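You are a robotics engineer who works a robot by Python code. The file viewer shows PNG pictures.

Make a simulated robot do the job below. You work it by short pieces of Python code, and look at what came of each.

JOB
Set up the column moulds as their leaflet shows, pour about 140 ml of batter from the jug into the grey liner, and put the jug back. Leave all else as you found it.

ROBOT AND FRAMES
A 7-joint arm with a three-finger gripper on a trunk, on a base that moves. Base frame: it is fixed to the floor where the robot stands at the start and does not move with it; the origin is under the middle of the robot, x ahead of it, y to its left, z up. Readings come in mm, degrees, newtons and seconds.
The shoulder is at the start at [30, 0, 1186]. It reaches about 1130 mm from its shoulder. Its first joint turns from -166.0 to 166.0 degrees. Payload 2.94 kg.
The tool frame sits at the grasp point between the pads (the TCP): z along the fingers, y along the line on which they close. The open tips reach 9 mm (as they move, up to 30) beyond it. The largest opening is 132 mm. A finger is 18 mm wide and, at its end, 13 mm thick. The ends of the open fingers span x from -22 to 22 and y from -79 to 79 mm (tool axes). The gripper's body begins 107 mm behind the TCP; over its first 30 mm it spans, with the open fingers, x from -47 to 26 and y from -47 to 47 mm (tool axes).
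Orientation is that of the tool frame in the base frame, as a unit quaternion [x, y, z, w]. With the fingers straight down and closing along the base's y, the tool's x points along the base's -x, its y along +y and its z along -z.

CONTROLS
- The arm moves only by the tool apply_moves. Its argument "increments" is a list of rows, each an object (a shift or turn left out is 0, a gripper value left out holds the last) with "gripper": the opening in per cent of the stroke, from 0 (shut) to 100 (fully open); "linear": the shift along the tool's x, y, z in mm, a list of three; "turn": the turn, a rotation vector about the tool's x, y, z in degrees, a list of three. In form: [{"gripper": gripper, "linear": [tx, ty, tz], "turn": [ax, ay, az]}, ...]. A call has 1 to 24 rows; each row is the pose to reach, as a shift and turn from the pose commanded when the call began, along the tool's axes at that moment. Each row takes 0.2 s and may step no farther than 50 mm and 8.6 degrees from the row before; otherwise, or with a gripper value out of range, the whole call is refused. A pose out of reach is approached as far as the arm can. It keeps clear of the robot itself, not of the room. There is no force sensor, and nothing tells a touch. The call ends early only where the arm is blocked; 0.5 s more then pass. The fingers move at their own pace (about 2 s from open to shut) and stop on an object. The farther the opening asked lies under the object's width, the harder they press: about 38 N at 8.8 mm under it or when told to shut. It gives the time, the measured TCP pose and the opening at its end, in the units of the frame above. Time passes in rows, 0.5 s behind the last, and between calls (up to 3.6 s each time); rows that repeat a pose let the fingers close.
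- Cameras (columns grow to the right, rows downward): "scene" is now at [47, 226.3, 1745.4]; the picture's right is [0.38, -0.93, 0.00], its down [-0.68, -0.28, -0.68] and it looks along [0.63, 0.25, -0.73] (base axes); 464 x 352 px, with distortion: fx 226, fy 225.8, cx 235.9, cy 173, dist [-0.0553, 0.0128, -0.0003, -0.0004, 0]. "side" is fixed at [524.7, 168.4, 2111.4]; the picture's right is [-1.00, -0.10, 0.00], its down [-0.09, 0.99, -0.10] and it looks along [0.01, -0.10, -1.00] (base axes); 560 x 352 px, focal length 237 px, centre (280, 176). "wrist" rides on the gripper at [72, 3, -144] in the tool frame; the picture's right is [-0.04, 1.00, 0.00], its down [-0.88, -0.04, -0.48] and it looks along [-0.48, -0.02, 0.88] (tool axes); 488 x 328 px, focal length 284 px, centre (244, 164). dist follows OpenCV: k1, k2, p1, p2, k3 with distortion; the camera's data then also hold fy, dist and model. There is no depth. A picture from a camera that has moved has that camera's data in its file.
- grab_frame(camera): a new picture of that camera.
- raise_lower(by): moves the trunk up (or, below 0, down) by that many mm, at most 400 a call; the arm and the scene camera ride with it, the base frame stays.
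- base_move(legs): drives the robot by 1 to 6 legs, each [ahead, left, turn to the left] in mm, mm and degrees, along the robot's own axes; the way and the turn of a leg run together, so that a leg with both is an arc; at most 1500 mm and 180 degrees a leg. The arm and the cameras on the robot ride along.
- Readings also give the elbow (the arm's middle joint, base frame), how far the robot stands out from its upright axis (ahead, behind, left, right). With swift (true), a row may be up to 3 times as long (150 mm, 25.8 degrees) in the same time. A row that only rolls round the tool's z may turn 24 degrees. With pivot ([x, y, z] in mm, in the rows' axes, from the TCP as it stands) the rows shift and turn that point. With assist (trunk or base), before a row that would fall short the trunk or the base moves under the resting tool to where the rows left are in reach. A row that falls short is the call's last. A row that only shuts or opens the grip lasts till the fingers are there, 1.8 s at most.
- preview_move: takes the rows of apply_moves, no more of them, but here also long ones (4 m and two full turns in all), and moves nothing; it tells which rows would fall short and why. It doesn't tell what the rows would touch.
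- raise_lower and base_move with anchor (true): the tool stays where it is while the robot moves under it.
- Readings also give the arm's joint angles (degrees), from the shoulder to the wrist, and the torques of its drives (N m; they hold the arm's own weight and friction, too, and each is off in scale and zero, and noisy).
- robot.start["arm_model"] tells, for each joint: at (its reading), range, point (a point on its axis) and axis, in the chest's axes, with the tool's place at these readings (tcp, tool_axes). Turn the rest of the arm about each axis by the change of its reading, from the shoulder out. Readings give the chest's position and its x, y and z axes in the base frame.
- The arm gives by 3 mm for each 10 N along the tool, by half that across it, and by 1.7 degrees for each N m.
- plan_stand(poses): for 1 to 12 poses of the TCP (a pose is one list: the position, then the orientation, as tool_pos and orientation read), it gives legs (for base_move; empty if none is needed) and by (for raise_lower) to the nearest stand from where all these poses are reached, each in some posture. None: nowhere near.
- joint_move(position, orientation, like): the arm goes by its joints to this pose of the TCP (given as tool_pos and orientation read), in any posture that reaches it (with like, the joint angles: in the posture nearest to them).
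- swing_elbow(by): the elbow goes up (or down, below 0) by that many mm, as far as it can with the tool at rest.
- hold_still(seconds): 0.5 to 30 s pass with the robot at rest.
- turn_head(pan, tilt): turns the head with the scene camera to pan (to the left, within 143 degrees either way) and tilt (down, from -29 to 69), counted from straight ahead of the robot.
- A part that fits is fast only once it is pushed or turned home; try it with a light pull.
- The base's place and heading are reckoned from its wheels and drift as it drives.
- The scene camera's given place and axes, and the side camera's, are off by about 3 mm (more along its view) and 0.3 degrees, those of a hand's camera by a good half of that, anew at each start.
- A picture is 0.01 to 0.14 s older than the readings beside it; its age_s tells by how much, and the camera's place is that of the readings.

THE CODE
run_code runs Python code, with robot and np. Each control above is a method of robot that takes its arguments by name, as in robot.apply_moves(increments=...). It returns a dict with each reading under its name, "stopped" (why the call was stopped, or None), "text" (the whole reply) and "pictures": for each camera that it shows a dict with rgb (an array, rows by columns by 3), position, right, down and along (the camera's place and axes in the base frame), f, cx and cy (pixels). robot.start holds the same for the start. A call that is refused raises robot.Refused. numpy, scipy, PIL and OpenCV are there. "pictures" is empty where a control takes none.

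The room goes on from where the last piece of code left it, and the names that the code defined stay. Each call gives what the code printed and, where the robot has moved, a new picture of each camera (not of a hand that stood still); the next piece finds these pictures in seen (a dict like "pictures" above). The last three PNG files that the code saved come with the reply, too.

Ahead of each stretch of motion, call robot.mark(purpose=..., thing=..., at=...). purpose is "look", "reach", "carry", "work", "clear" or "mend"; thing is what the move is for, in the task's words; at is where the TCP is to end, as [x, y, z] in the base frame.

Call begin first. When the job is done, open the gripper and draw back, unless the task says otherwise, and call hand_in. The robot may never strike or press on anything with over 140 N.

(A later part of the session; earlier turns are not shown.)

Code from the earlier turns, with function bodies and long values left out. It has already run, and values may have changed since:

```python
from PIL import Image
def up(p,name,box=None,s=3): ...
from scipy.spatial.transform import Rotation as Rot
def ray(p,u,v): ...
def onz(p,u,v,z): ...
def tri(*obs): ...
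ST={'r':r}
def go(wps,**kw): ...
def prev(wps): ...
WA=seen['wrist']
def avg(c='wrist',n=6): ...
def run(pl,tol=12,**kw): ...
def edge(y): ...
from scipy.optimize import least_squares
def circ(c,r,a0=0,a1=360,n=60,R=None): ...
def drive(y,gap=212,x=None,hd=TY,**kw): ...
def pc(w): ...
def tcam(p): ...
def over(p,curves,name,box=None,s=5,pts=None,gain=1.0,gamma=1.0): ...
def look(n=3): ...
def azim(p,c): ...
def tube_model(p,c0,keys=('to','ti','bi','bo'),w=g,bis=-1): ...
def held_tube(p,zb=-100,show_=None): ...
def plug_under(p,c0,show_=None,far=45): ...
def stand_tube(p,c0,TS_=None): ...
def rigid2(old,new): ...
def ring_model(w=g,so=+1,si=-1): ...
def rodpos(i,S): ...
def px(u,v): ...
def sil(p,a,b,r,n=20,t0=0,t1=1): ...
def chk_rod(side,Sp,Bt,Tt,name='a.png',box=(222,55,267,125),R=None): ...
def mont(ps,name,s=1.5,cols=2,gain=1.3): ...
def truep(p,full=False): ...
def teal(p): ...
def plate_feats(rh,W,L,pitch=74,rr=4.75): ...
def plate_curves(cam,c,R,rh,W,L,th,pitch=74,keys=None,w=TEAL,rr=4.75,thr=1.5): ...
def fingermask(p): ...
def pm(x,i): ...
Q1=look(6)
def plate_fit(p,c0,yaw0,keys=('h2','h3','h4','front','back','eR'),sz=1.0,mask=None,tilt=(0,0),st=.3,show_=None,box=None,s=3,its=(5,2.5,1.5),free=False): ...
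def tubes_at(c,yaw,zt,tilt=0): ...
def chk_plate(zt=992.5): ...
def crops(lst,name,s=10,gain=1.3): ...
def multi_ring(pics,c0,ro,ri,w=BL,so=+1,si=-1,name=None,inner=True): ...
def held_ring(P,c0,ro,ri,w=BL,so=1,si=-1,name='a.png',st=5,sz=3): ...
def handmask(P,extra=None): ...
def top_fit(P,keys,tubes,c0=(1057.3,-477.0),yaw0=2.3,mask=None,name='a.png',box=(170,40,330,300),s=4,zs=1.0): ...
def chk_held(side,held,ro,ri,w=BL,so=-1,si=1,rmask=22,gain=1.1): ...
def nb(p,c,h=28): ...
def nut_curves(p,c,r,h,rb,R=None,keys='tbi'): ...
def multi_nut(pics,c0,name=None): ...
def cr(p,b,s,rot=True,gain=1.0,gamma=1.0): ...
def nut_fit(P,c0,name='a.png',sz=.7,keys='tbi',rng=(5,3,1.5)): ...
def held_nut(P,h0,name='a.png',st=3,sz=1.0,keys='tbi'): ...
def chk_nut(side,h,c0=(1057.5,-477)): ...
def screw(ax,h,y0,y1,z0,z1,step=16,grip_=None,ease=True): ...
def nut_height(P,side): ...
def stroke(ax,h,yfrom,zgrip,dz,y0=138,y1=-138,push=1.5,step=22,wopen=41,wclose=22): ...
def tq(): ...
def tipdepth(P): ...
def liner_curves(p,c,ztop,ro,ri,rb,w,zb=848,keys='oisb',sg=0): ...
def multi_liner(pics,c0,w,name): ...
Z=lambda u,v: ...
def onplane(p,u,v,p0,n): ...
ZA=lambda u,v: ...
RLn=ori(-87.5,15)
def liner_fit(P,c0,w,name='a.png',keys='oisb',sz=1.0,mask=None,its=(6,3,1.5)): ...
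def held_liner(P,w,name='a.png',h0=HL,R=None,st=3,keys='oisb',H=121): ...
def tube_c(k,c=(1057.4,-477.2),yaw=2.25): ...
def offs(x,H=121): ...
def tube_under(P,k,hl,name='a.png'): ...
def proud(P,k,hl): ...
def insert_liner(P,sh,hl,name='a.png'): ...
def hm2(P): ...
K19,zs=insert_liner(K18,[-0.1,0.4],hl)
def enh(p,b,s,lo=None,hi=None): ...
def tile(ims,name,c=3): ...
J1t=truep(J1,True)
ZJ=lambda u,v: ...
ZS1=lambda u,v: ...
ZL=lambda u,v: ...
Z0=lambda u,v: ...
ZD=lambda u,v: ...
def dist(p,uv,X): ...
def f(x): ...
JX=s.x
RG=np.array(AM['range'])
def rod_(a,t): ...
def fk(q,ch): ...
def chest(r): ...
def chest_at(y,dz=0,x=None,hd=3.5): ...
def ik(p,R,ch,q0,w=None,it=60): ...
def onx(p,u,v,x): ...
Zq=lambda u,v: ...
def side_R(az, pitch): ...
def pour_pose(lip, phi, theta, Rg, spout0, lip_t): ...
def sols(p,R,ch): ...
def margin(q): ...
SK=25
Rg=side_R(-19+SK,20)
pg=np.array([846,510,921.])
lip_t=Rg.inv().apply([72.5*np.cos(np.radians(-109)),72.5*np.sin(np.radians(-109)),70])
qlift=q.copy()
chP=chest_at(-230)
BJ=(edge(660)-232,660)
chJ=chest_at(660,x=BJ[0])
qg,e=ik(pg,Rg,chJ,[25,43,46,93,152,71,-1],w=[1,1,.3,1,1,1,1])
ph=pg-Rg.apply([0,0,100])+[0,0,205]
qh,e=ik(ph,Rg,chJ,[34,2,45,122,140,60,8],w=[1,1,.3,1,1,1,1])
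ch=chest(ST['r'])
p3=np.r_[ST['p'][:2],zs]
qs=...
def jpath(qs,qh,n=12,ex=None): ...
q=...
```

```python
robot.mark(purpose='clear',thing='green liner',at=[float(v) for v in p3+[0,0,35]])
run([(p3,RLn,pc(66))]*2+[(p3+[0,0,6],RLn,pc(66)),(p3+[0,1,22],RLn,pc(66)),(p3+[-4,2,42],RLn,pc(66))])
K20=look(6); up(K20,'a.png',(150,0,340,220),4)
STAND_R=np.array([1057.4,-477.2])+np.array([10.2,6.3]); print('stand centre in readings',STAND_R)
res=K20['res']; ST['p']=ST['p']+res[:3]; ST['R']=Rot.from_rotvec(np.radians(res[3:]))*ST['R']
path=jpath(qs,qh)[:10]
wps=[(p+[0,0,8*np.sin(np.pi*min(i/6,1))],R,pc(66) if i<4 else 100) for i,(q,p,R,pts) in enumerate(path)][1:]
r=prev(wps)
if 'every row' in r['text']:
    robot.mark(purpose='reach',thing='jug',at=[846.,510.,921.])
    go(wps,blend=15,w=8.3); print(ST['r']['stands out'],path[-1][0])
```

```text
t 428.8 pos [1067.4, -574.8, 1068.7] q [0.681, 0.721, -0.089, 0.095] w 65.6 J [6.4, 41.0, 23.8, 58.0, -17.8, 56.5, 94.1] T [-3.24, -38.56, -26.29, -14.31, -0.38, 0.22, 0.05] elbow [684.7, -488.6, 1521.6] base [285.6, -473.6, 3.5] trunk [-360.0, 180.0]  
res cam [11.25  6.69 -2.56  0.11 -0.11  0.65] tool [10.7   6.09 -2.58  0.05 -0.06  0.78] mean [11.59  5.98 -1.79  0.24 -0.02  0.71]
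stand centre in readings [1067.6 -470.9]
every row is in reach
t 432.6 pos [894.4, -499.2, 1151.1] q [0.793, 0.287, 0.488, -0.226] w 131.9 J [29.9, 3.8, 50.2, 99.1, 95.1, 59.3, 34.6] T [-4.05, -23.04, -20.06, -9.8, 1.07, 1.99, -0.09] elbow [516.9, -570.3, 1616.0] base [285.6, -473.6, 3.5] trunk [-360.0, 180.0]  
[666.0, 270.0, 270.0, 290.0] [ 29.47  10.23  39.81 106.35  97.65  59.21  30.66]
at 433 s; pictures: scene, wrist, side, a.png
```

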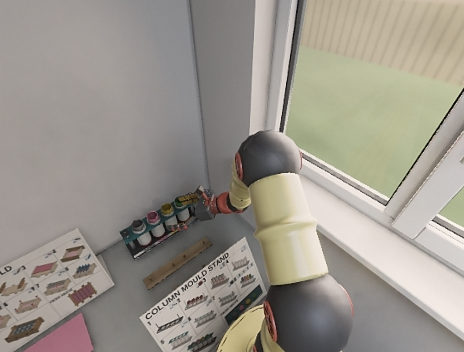

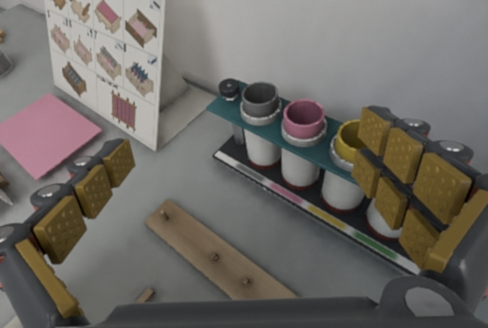

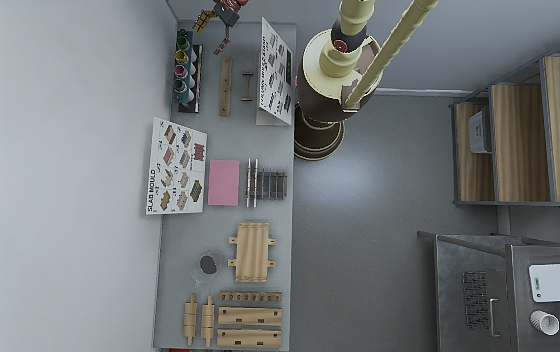

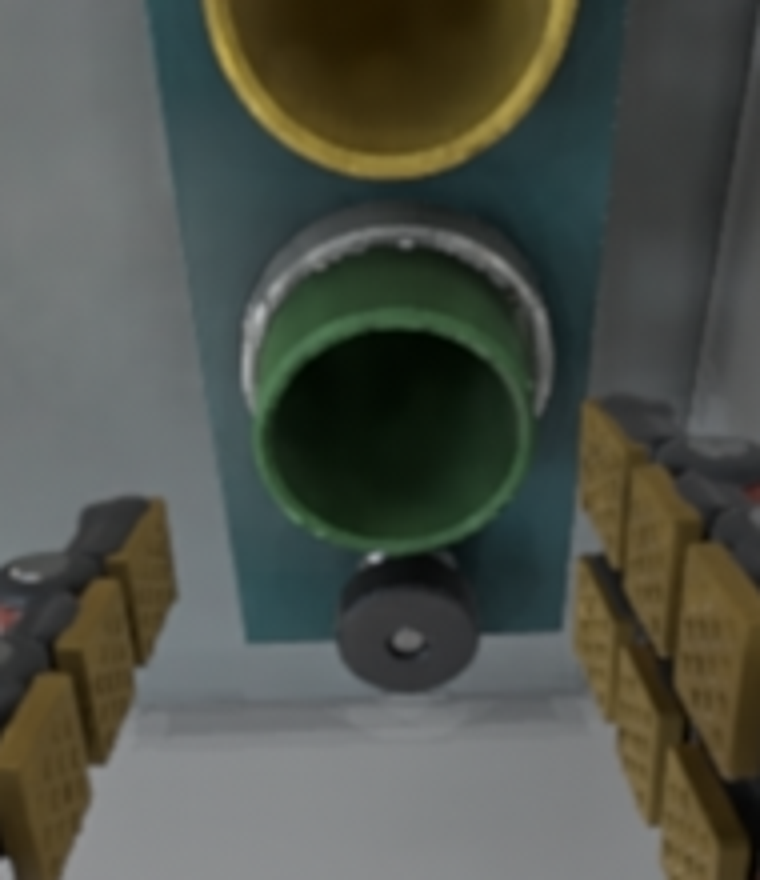

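```python
TR1=look(8); up(TR1,'a.png',(180,50,430,290),4)
r=drive(660,x=BJ[0],hd=3.7)
TR2=look(6); SN2_=avg('scene',6); SD2=avg('side',6)
up(TR2,'b.png',s=2)
```

```text
res cam [-0.61 -2.24  2.78  0.15 -0.1   0.2 ] tool [-0.86 -1.57  1.21  0.06 -0.13  0.27] mean [ 9.91  4.96 -1.41  0.2  -0.06  0.66]
t 438.5 pos [794.5, 628.9, 1151.1] q [0.794, 0.286, 0.487, -0.224] w 131.9 J [29.9, 3.7, 50.2, 99.1, 95.2, 59.3, 34.6] T [-3.01, -22.26, -20.53, -9.8, 0.99, 2.22, -0.14] elbow [414.3, 558.4, 1615.7] base [190.2, 654.0, 3.5] trunk [-360.0, 180.0]  
res cam [-4.11 -0.95  2.68  0.05 -0.13  0.03] tool [-5.36 -1.07  1.21 -0.13 -0.03  0.06] mean [ 7.9   3.89 -0.89  0.15 -0.07  0.57]
at 439 s; pictures: scene, wrist, side, a.png, b.png
```

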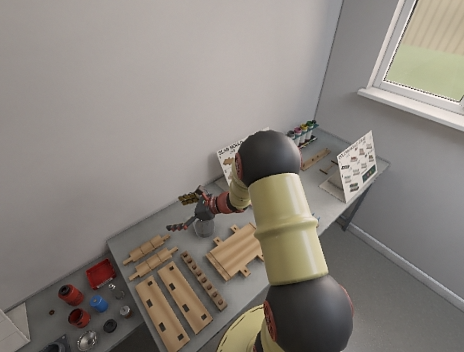

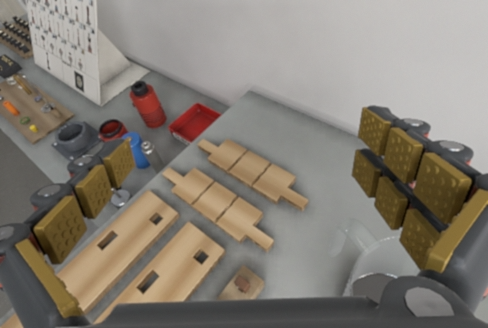

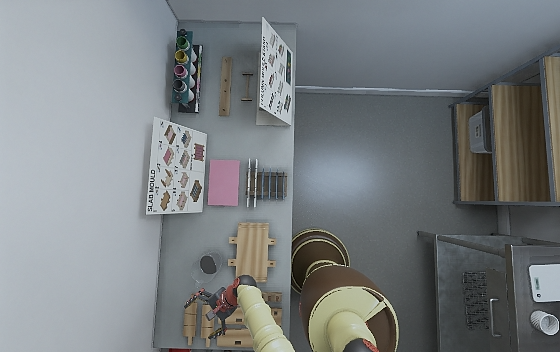

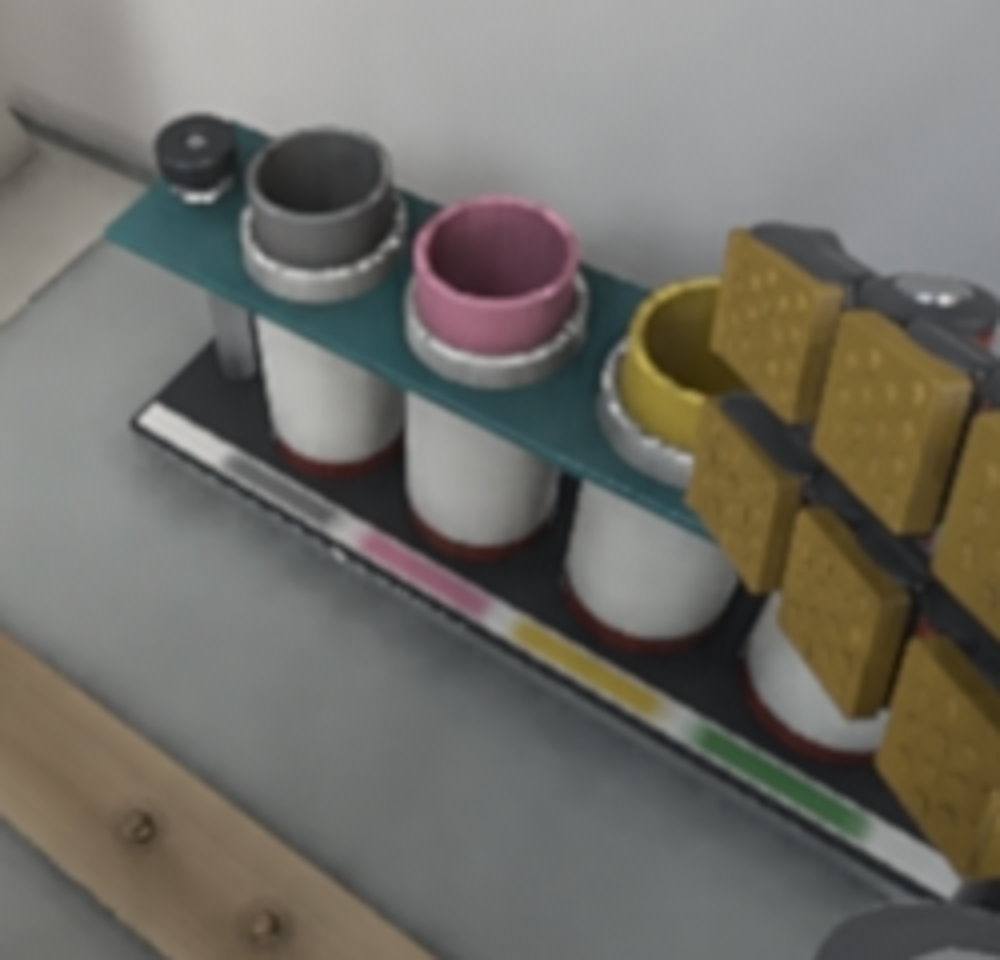

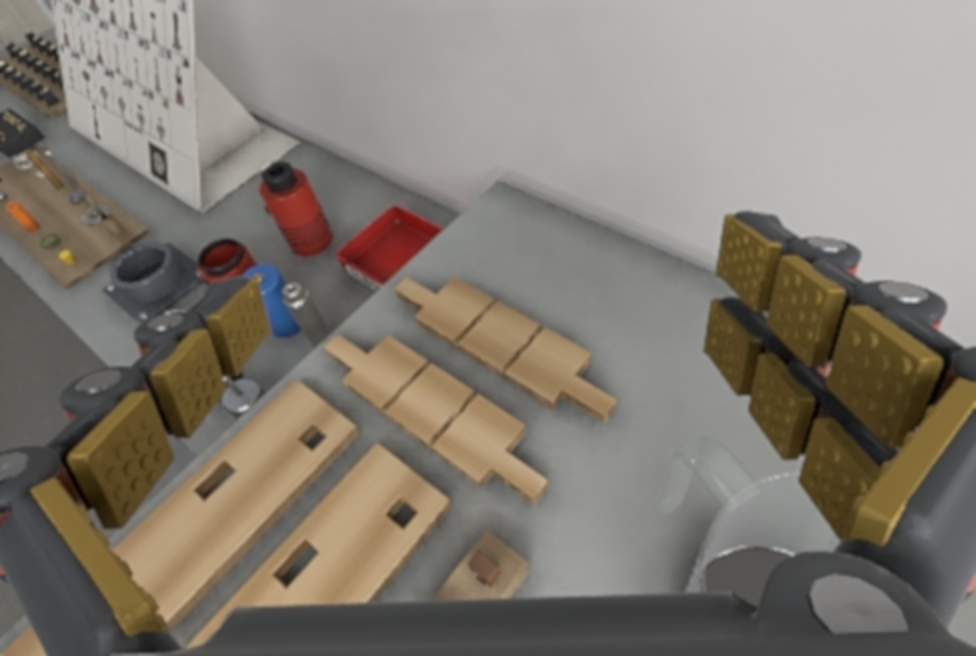

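```python
res=TR2['res']; ST['p']=ST['p']+res[:3]; ST['R']=Rot.from_rotvec(np.radians(res[3:]))*ST['R']
TR2t=truep(TR2,True)
for a,b in (((682,192),(606,415)),((683,215),(615,398)),((707,66),(535,497)),((708,90),(546,481))):
    A_=onz(J1t,a[0]/2,a[1]/2,860); B2=onz(TR2t,b[0]/2,b[1]/2,860); print(A_,B2,B2-A_)
cur=[circ([*JX[:2],JX[2]],JX[3]),circ([*JX[:2],JX[4]],JX[5])]
over(TR2t,cur,'a.png',(310,200,430,310),8,gain=1.3)
enh(TR2,(315,205,415,300),10,100,200).save('b.png')
```

```text
[914.07 671.86 860.  ] [920.93 657.64 860.  ] [  6.85 -14.22   0.  ]
[931.76 676.04 860.  ] [938.15 660.69 860.  ] [  6.39 -15.35   0.  ]
[827.65 672.31 860.  ] [832.71 660.16 860.  ] [  5.06 -12.15   0.  ]
[842.69 676.23 860.  ] [847.57 661.37 860.  ] [  4.88 -14.86   0.  ]
at 439 s; pictures: a.png, b.png
```

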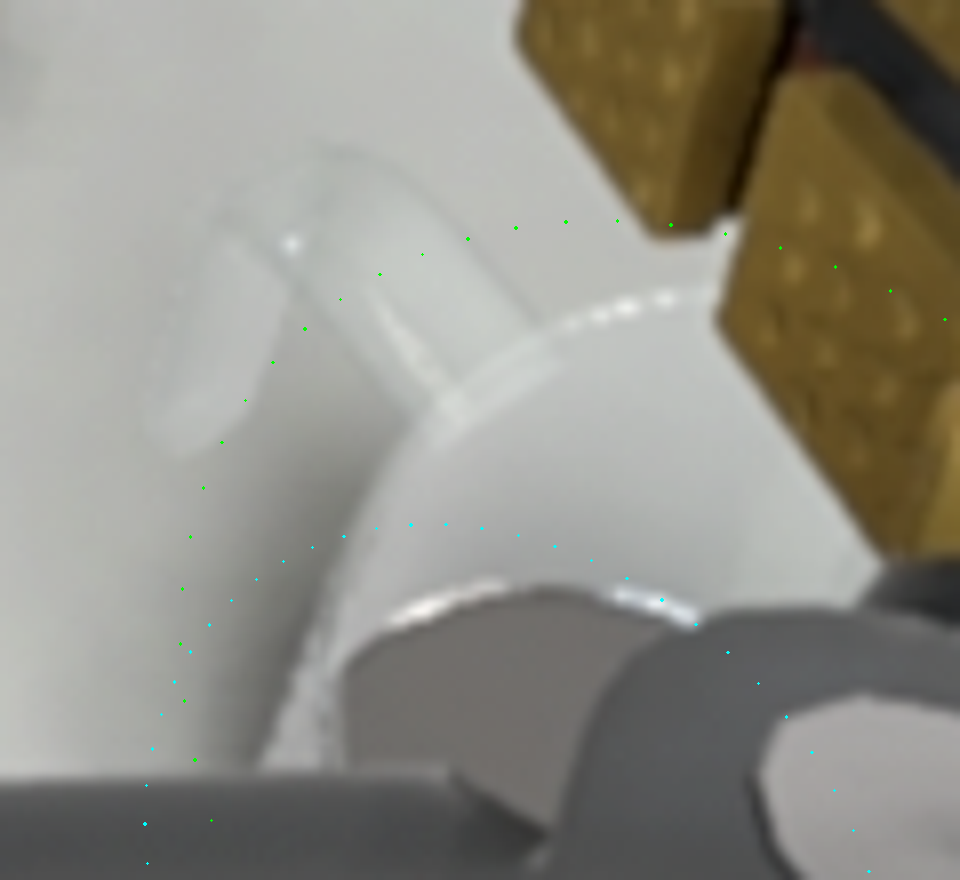

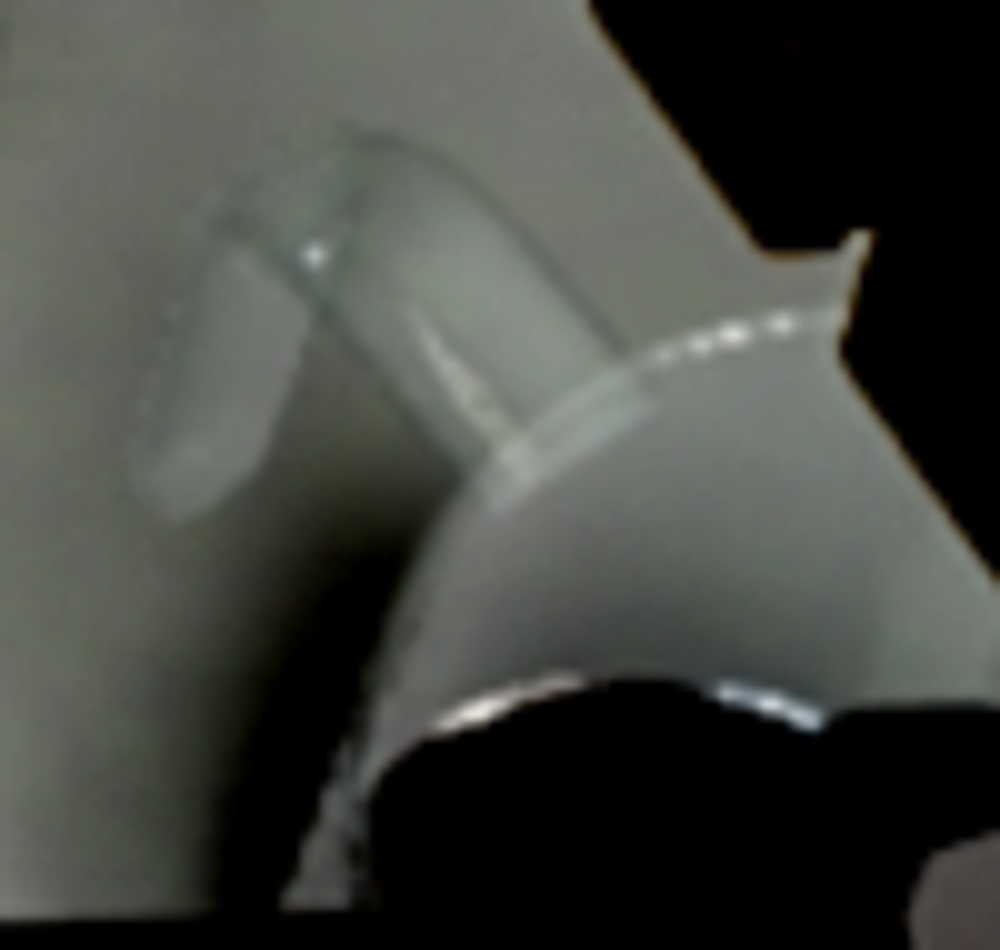

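```python
JC=np.array([851.5,496.0]); pg=np.r_[JC,921.]
pre=pg-Rg.apply([0,0,112])
w1=(np.array([762,530,1110.]),side_R(16,21),100); w2=(pre+[0,0,55],Rg,100)
r=prev([w1,w2,(pre,Rg),(pg,Rg)])
if 'every row' in r['text']:
    go([w1,w2],blend=50)
    J2=look(10); up(J2,'a.png',s=2); enh(J2,(130,0,360,230),5,60,200).save('b.png')
```

```text
every row is in reach
t 441.0 pos [747.5, 484.0, 1014.3] q [0.818, 0.042, 0.573, -0.031] w 131.9 J [38.9, 8.1, 71.9, 94.9, 137.5, 66.3, 3.7] T [-3.46, -21.82, -17.7, -5.85, 0.21, 2.62, -0.2] elbow [428.1, 504.4, 1515.0] base [190.2, 653.6, 3.5] trunk [-360.0, 180.0]  
res cam [ 1.06 -1.79  0.91  0.17 -0.02 -0.06] tool [ 0.67 -1.   -0.01  0.15 -0.01 -0.02] mean [ 6.61  2.89 -1.13  0.14 -0.08  0.47]
at 441 s; pictures: scene, wrist, side, a.png, b.png
```

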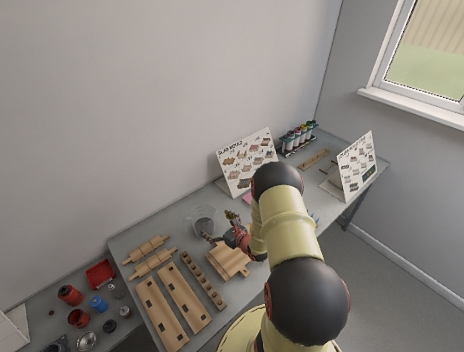

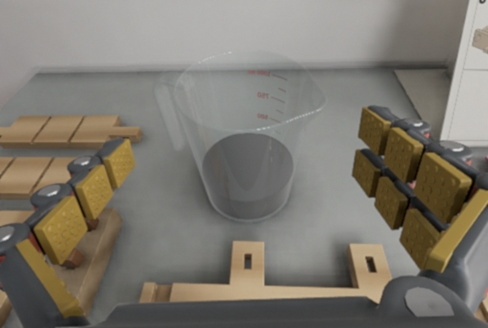

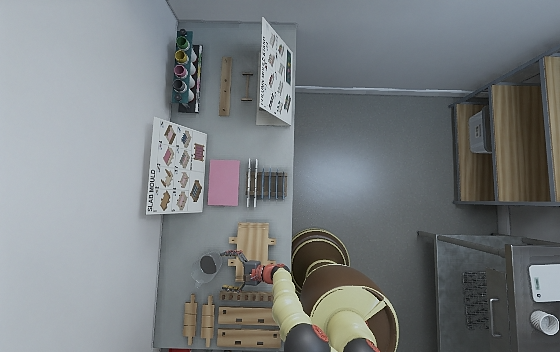

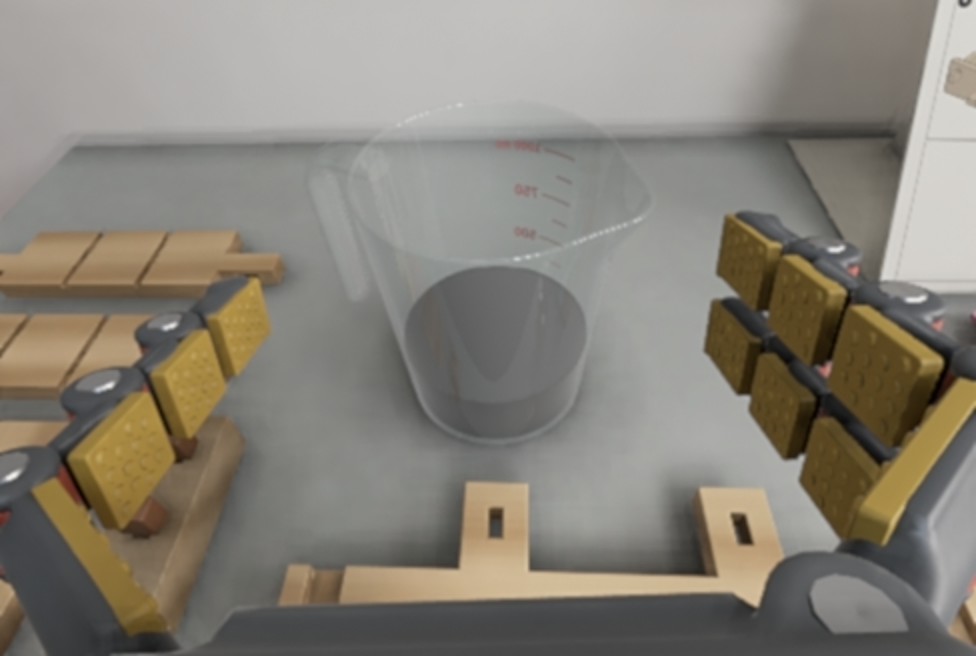

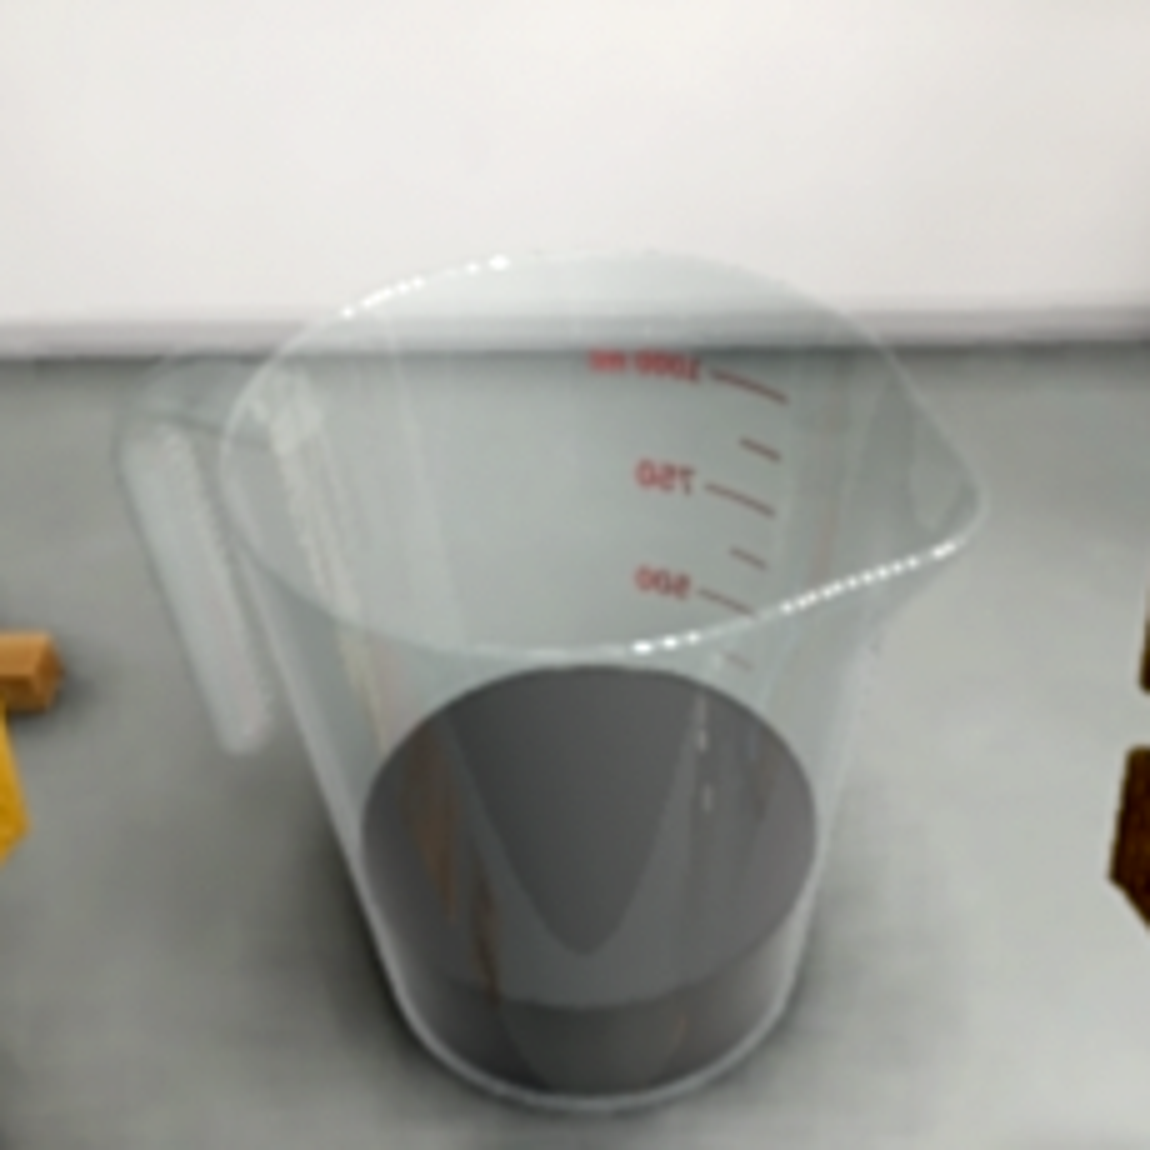

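```python
J2t=truep(J2,True); Z2=lambda u,v:(130+u/5,v/5); ZT=lambda u,v:(315+u/10,205+v/10)
def shiftp(p,d): q=dict(p); q['position']=np.array(p['position'])+d; return q
O={'rim':[(1,[ZJ(*q) for q in ((875,300),(865,228),(790,70),(500,696),(650,668),(705,636),(783,567),(340,650),(275,607))]),
 (0,[Z2(*q) for q in ((347,312),(385,292),(420,280),(500,262),(750,272),(222,465),(250,380),(240,530),(330,610),(450,648),(550,655),(640,647))]),
 (2,[ZT(*q) for q in ((695,345),(735,335),(780,323),(660,355),(440,525))])],
 'liq':[(1,[ZJ(*q) for q in ((285,270),(765,270),(520,5),(525,522),(350,440),(700,440),(350,92),(700,90))]),
 (0,[Z2(*q) for q in ((363,845),(817,830),(590,665),(580,1008),(450,703),(740,712),(440,975),(730,962))]),(2,[ZT(*q) for q in ((640,678),(400,755),(520,706),(760,712))])],
 'ib':[(0,[Z2(*q) for q in ((595,1095),(450,1045),(740,1045),(520,1083),(670,1083))])],
 'ob':[(0,[Z2(*q) for q in ((595,1110),(420,1037),(780,1022),(500,1092),(700,1088))])],
 'sil':[(0,[Z2(*q) for q in ((262,572),(305,715),(350,860),(400,1005),(850,720),(828,850),(802,965))])]}
def jf(x):
    PS=[J2t,shiftp(J1t,[x[9],x[10],0]),shiftp(TR2t,x[11:14])]
    ro=lambda z:x[8]+(x[3]+0.8-x[8])*(z-848)/(x[2]-848)
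    C={'rim':circ([x[0],x[1],x[2]],x[3],n=3000),'liq':circ([x[0],x[1],x[4]],x[5],n=3000),'ib':circ([x[0],x[1],x[6]],x[7],n=3000),'ob':circ([x[0],x[1],849],x[8],n=3000)}
    cam=np.array(J2t['position']); d=cam[:2]-x[:2]; D=np.linalg.norm(d); k=(x[3]+0.8-x[8])/(x[2]-848); al=np.arccos(ro(cam[2])/D); a0=np.arctan2(d[1],d[0]); zz=np.linspace(848,990,1500)
    C['sil']=np.vstack([np.c_[x[0]+ro(zz)*np.cos(a0+s_*al),x[1]+ro(zz)*np.sin(a0+s_*al),zz] for s_ in (1,-1)])
    o=[]
    for k in O:
        for i,uv in O[k]: o+=dist(PS[i],np.array(uv),C[k])
    return np.r_[np.array(o)/0.5,(x[9]-5.8)/2,(x[10]+14.1)/2,x[11:14]/1.2,(x[6]-851.5)/1.0]
from scipy.optimize import minimize
x0=np.array([851.5,496,990,59.3,888,51,851.5,48,50,5.8,-14,0,0,0])
s=least_squares(jf,x0,diff_step=None,jac='3-point',x_scale=1,loss='soft_l1',max_nfev=200); JX2=s.x; print(np.round(s.x,1),np.round(s.fun,1))
x=JX2; cur=[circ([*x[:2],x[2]],x[3]),circ([*x[:2],x[4]],x[5]),circ([*x[:2],x[6]],x[7]),circ([*x[:2],849],x[8])]
over(J2t,cur,'a.png',(140,30,340,230),6,gain=1.3)
```

```text
[847.7 493.5 994.6  58.8 892.8  50.8 851.7  46.9  49.9   2.3 -15.4   1.5   0.5   0.5] [ 1.   0.7  0.3  0.8  0.7  1.3  0.7  0.8  0.   0.4  0.6  0.5  0.3  2.2  0.4  2.3  0.3  1.   0.9  0.4  0.1  0.4  0.6  0.1  0.   0.3  0.6  0.3  1.2
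  1.6  2.   0.3  2.5  0.6  0.4  0.   0.1  0.2  0.4  2.4  2.2  2.   2.2  0.5  1.   0.2  0.4  0.1  1.5  0.8  0.2  1.7  0.3  1.6  1.7  0.3  5.4  2.3
  0.2  1.5  3.4  0.7  1.8 -1.7 -0.7  1.2  0.4  0.4  0.2]
at 441 s; pictures: a.png
```

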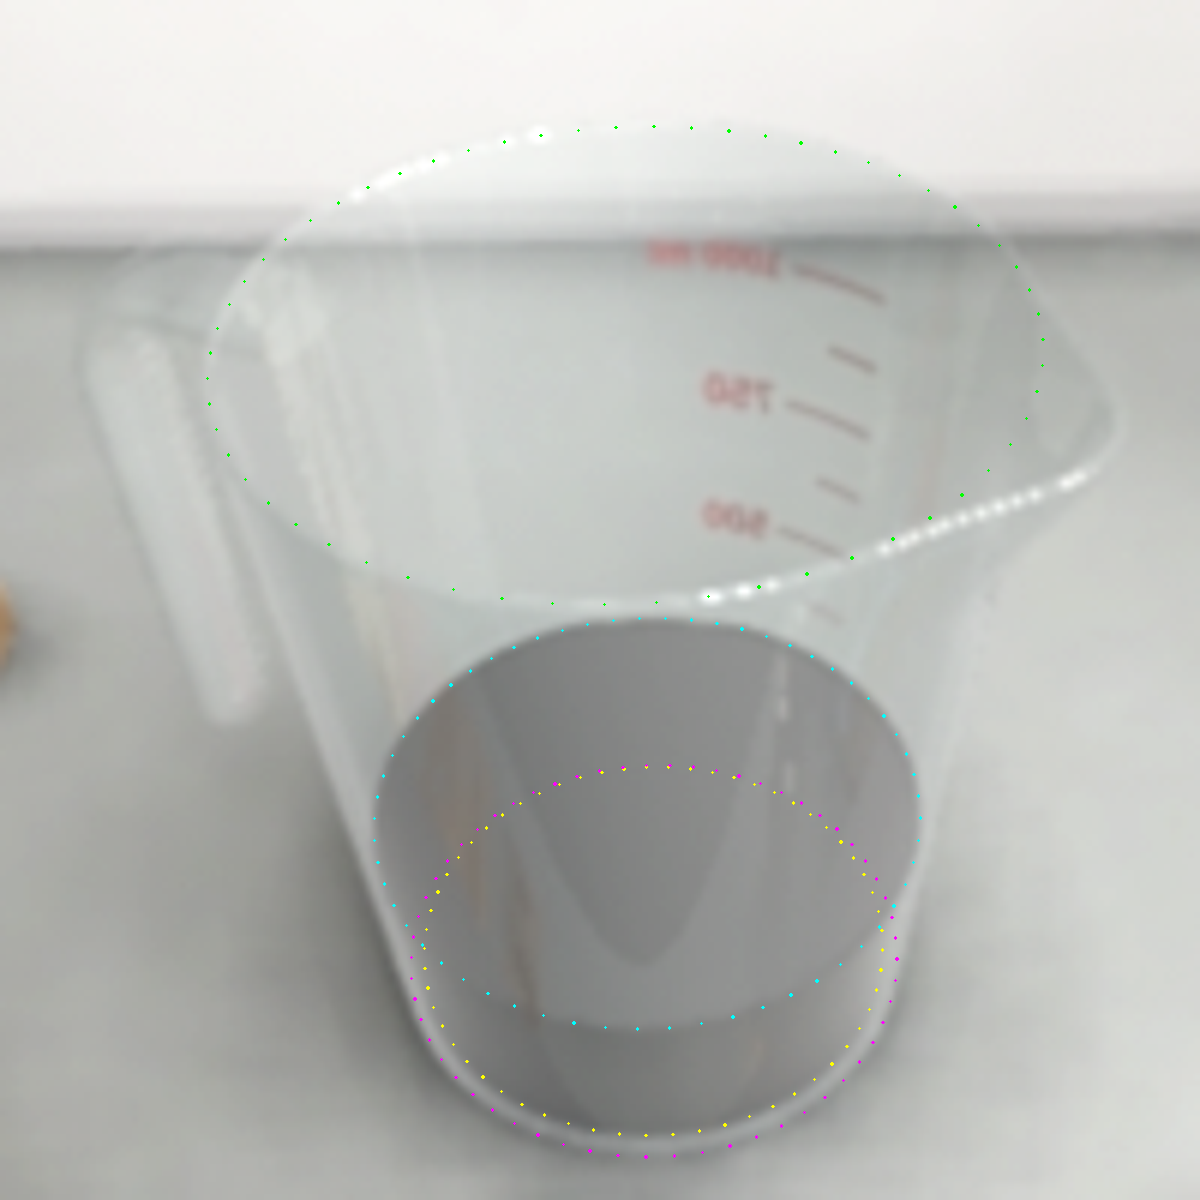

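```python
JC=JX2[:2].copy()
def oncone(p,u,v,c,rf,far=True):
    d=ray(p,u,v); d=d[1] if isinstance(d,tuple) else d; o=np.array(p['position']); t=np.linspace(50,500,9001); X=o+t[:,None]*d
    f=np.linalg.norm(X[:,:2]-c,axis=1)-rf(X[:,2]); i=np.where(np.diff(np.sign(f))!=0)[0]; return X[i[-1 if far else 0]]
ri=lambda z:47.6+(57.9-47.6)*(z-851.7)/142.9; ro=lambda z:ri(z)+2.0
Vol=lambda z,z0=851.7:np.pi*(z-z0)*(ri(z)**2+ri(z)*ri(z0)+ri(z0)**2)/3000
for ml,qs_ in ((1000,((712,372),(787,400))),(875,((742,441),(778,457))),(750,((707,486),(773,513))),(625,((730,551),(765,566))),(500,((700,591),(755,613))),(375,((722,655),(752,668)))):
    X=[oncone(J2t,*Z2(*q),JC,ro) for q in qs_]; z=np.mean([x[2] for x in X]); print(ml,np.round([x[2] for x in X],1),round(Vol(z)),[round(np.degrees(np.arctan2(*(x[:2]-JC)[::-1]))) for x in X])
print('fill',Vol(892.8))
J1s=shiftp(J1t,[JX2[9],JX2[10],0])
for zz in (994.6,991):
  for P,Zf,qq in ((J2t,Z2,((690,637),(785,607),(850,583),(900,566),(945,550),(975,525),(985,495),(965,455),(920,395),(880,355))),(J1s,ZJ,((175,460),(115,320),(85,245),(72,190),(80,148),(128,97),(168,70),(220,38),(245,18)))):
    o=[]
    for q in qq:
        d=onz(P,*Zf(*q),zz)[:2]-JC; o.append((round(float(np.degrees(np.arctan2(d[1],d[0])))),round(float(np.linalg.norm(d)),1)))
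    print(zz,o)
print(tri((J2t,*Z2(240,748)),(shiftp(TR2t,JX2[11:14]),*ZT(205,495))), tri((J2t,*Z2(240,748)),(J1s,*ZJ(912,415))))
enh(J2,(270,55,340,170),10,110,190).save('a.png')
```

```text
1000 [972.6 972.5] 1028 [-24, -42]
875 [959.4 959.5] 899 [-32, -42]
750 [946.1 946.2] 773 [-25, -42]
625 [931.9 932.4] 645 [-32, -42]
500 [918.3 919. ] 526 [-25, -41]
375 [902.6 903.6] 395 [-33, -42]
fill 311.13871468309713
994.6 [(-157, 58.7), (-142, 59.3), (-132, 61.6), (-125, 64.9), (-118, 68.7), (-112, 70.6), (-105, 70.3), (-97, 66.2), (-81, 60.6), (-67, 58.3)]
994.6 [(-71, 57.9), (-92, 62.3), (-101, 67.1), (-108, 70.2), (-113, 70.4), (-121, 66.4), (-127, 63.3), (-135, 60.0), (-139, 59.3)]
991 [(-156, 54.9), (-140, 56.2), (-128, 59.1), (-121, 63.1), (-115, 67.5), (-108, 70.0), (-101, 70.2), (-92, 66.8), (-75, 62.7), (-62, 61.7)]
991 [(-70, 58.9), (-92, 63.2), (-101, 68.0), (-107, 71.0), (-112, 71.2), (-120, 67.1), (-126, 63.9), (-134, 60.5), (-139, 59.8)]
(array([878.39, 580.81, 882.03]), [3.3, 3.3]) (array([875.17, 581.93, 883.15]), [0.8, 0.8])
at 441 s; pictures: a.png
```

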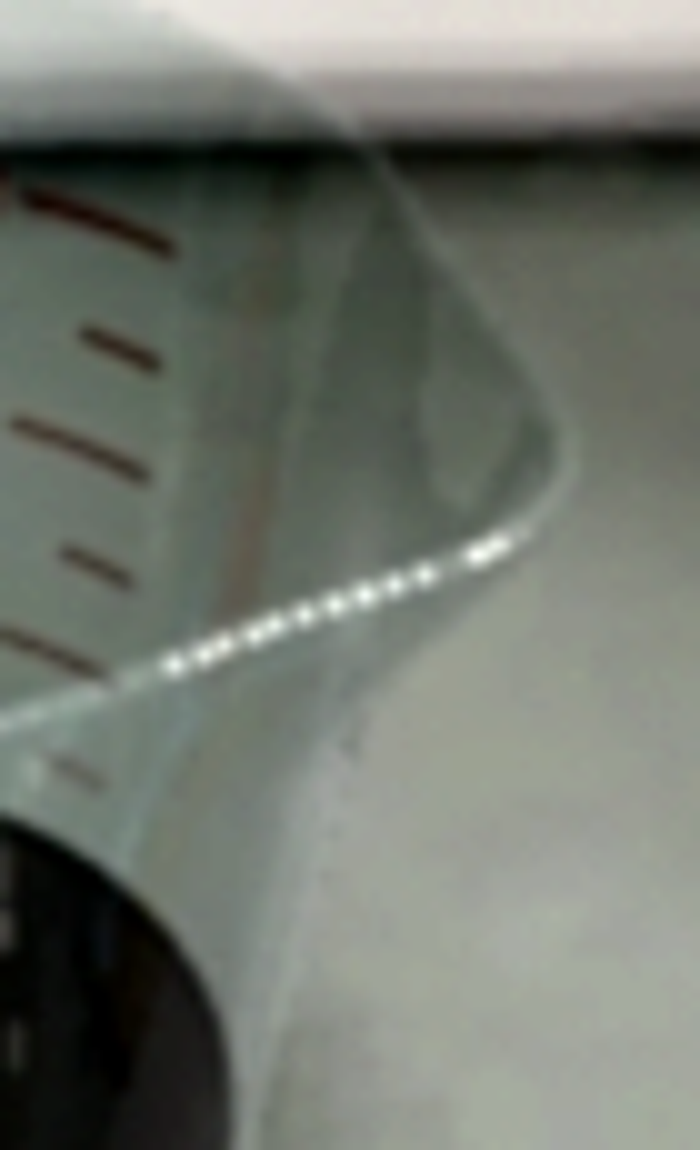

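```python
rs=J2['res']; pg=np.r_[JC,921.]-rs[:3]-Rg.apply([0,0,1.0]); print(pg)
go([(pg-Rg.apply([0,0,80]),Rg,100),(pg,Rg,100)],v=32,acc=12,blend=25)
J3=look(10); up(J3,'a.png',s=2)
J3t=truep(J3,True); x=JX2
cur=[circ([*x[:2],x[2]],x[3],n=120),circ([*x[:2],x[4]],x[5]),circ([*x[:2],x[6]],x[7]),circ([*x[:2],849],x[8])]
over(J3t,cur,'b.png',None,2.5,gain=1.1)
```

```text
[845.88 494.83 920.89]
t 443.0 pos [843.9, 493.5, 919.3] q [0.818, 0.042, 0.573, -0.031] w 131.9 J [30.0, 28.3, 70.2, 74.1, 146.0, 64.0, 4.4] T [-3.3, -27.18, -18.73, -6.96, 0.33, 2.48, -0.16] elbow [502.2, 509.8, 1419.4] base [190.2, 653.6, 3.5] trunk [-360.0, 180.0]  
res cam [ 1.    0.19  1.36  0.29 -0.02 -0.03] tool [-1.98 -1.33 -1.59  0.15 -0.01 -0.02] mean [ 5.13  2.34 -0.54  0.13 -0.08  0.37]
at 443 s; pictures: scene, wrist, side, a.png, b.png
```

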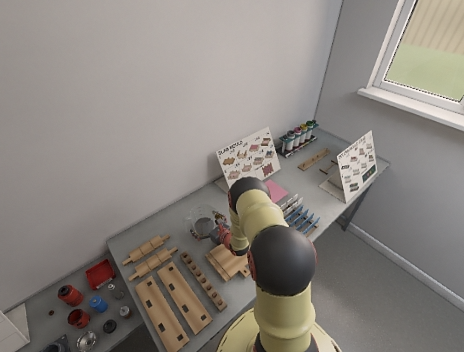

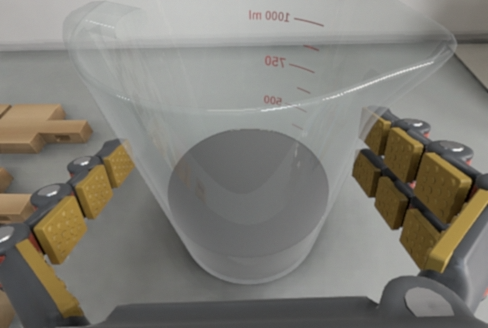

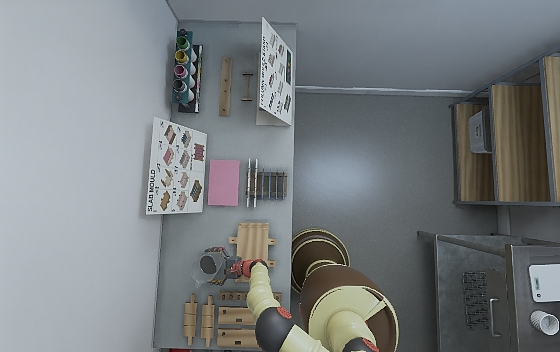

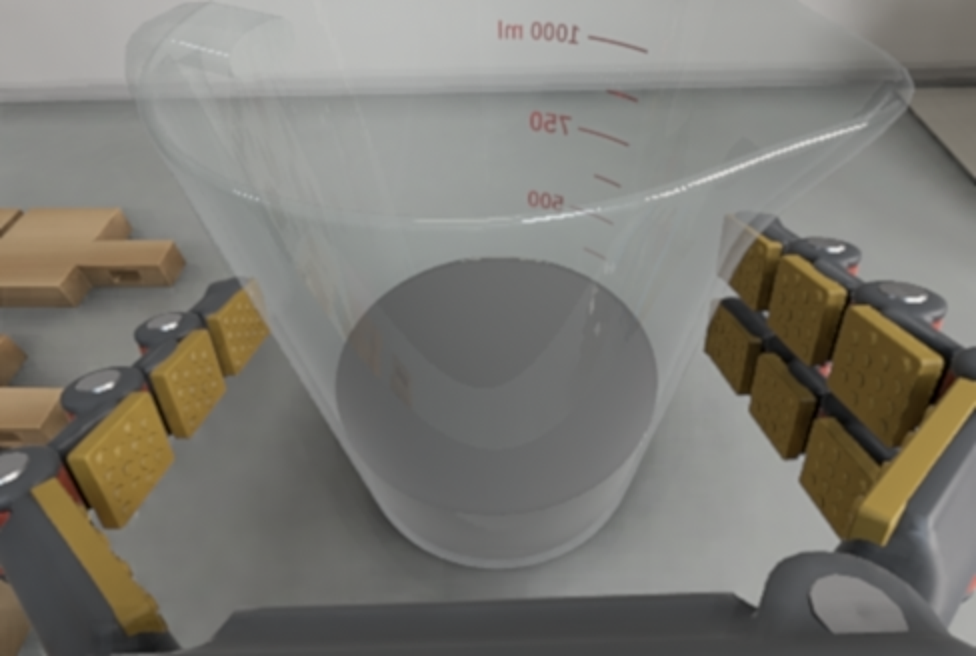

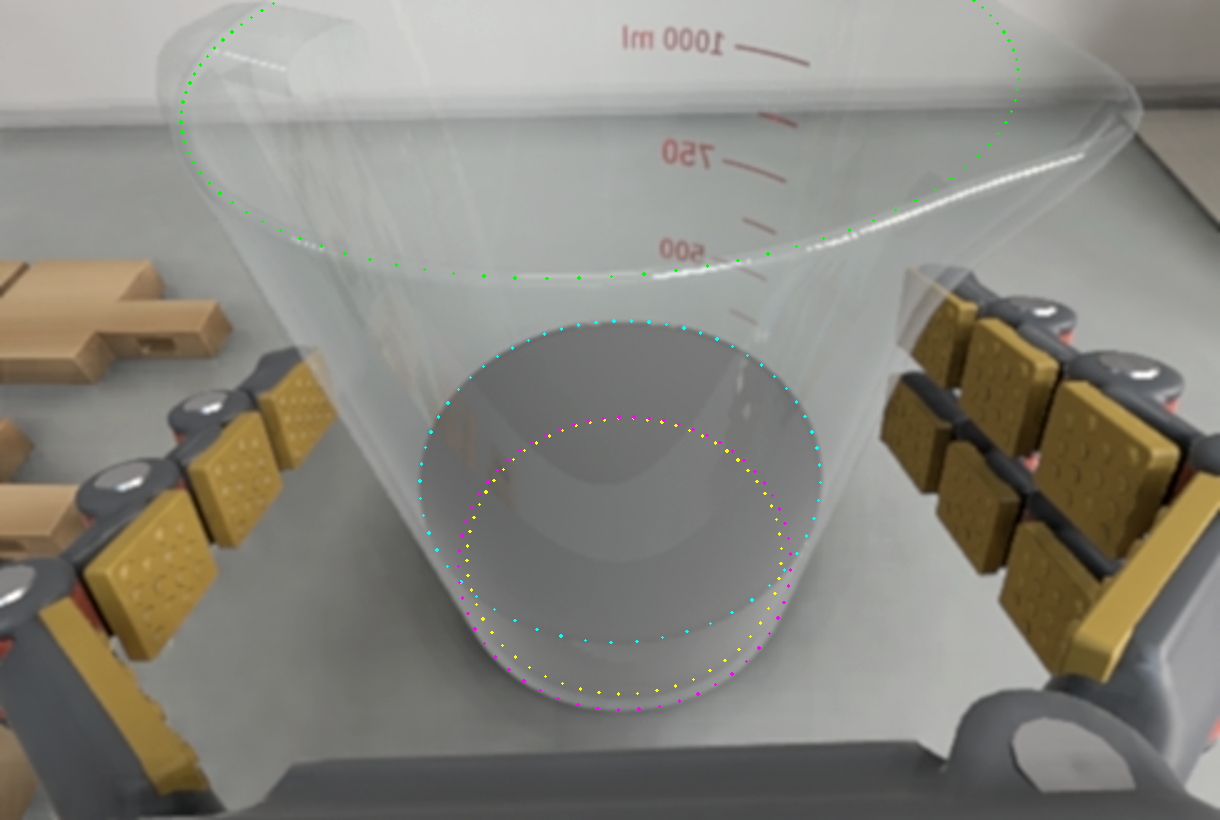

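```python
import inspect
print(ST['p'],ST['R'].as_quat())
print(JX2)
```

```text
[845.88 494.83 920.89] [ 0.82  0.04  0.57 -0.03]
[847.68 493.54 994.64  58.8  892.8   50.83 851.69  46.89  49.93   2.33 -15.41   1.47   0.49   0.53]
at 443 s; pictures: none, as the robot has not moved
```

```python
Image.fromarray(J3['rgb']).resize((976,656),Image.BICUBIC).save('a.png')
p=avg('side',4); Image.fromarray(p['rgb']).resize((1120,704),Image.BICUBIC).save('b.png')
p=avg('scene',4); Image.fromarray(p['rgb']).resize((928,704),Image.BICUBIC).save('c.png')
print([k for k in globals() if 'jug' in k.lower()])
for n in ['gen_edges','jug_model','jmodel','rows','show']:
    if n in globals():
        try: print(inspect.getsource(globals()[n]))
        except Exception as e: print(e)
```

```text
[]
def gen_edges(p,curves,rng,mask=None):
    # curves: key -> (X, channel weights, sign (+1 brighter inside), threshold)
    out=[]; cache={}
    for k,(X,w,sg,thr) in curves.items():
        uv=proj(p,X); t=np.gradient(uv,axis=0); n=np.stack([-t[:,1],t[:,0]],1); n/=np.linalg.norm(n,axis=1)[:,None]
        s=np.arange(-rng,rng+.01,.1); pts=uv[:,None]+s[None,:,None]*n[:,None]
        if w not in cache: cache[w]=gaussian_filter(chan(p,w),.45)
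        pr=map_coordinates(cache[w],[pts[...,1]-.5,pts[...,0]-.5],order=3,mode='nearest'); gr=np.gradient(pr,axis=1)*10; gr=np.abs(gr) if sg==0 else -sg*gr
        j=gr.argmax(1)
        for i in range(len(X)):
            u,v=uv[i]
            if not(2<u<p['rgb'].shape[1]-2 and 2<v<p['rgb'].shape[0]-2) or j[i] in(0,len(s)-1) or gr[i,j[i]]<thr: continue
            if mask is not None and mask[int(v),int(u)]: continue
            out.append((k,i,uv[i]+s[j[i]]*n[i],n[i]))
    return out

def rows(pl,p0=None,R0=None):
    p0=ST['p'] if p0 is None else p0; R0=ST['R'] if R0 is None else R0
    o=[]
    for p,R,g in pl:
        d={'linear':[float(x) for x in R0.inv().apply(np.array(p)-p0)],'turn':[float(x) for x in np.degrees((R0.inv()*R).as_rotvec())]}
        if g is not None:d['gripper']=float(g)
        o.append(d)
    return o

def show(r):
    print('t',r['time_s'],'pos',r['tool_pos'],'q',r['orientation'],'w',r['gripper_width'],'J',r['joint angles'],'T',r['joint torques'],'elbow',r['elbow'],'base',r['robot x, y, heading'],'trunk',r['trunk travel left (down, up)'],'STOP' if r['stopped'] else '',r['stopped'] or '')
at 443 s; pictures: a.png, b.png, c.png
```

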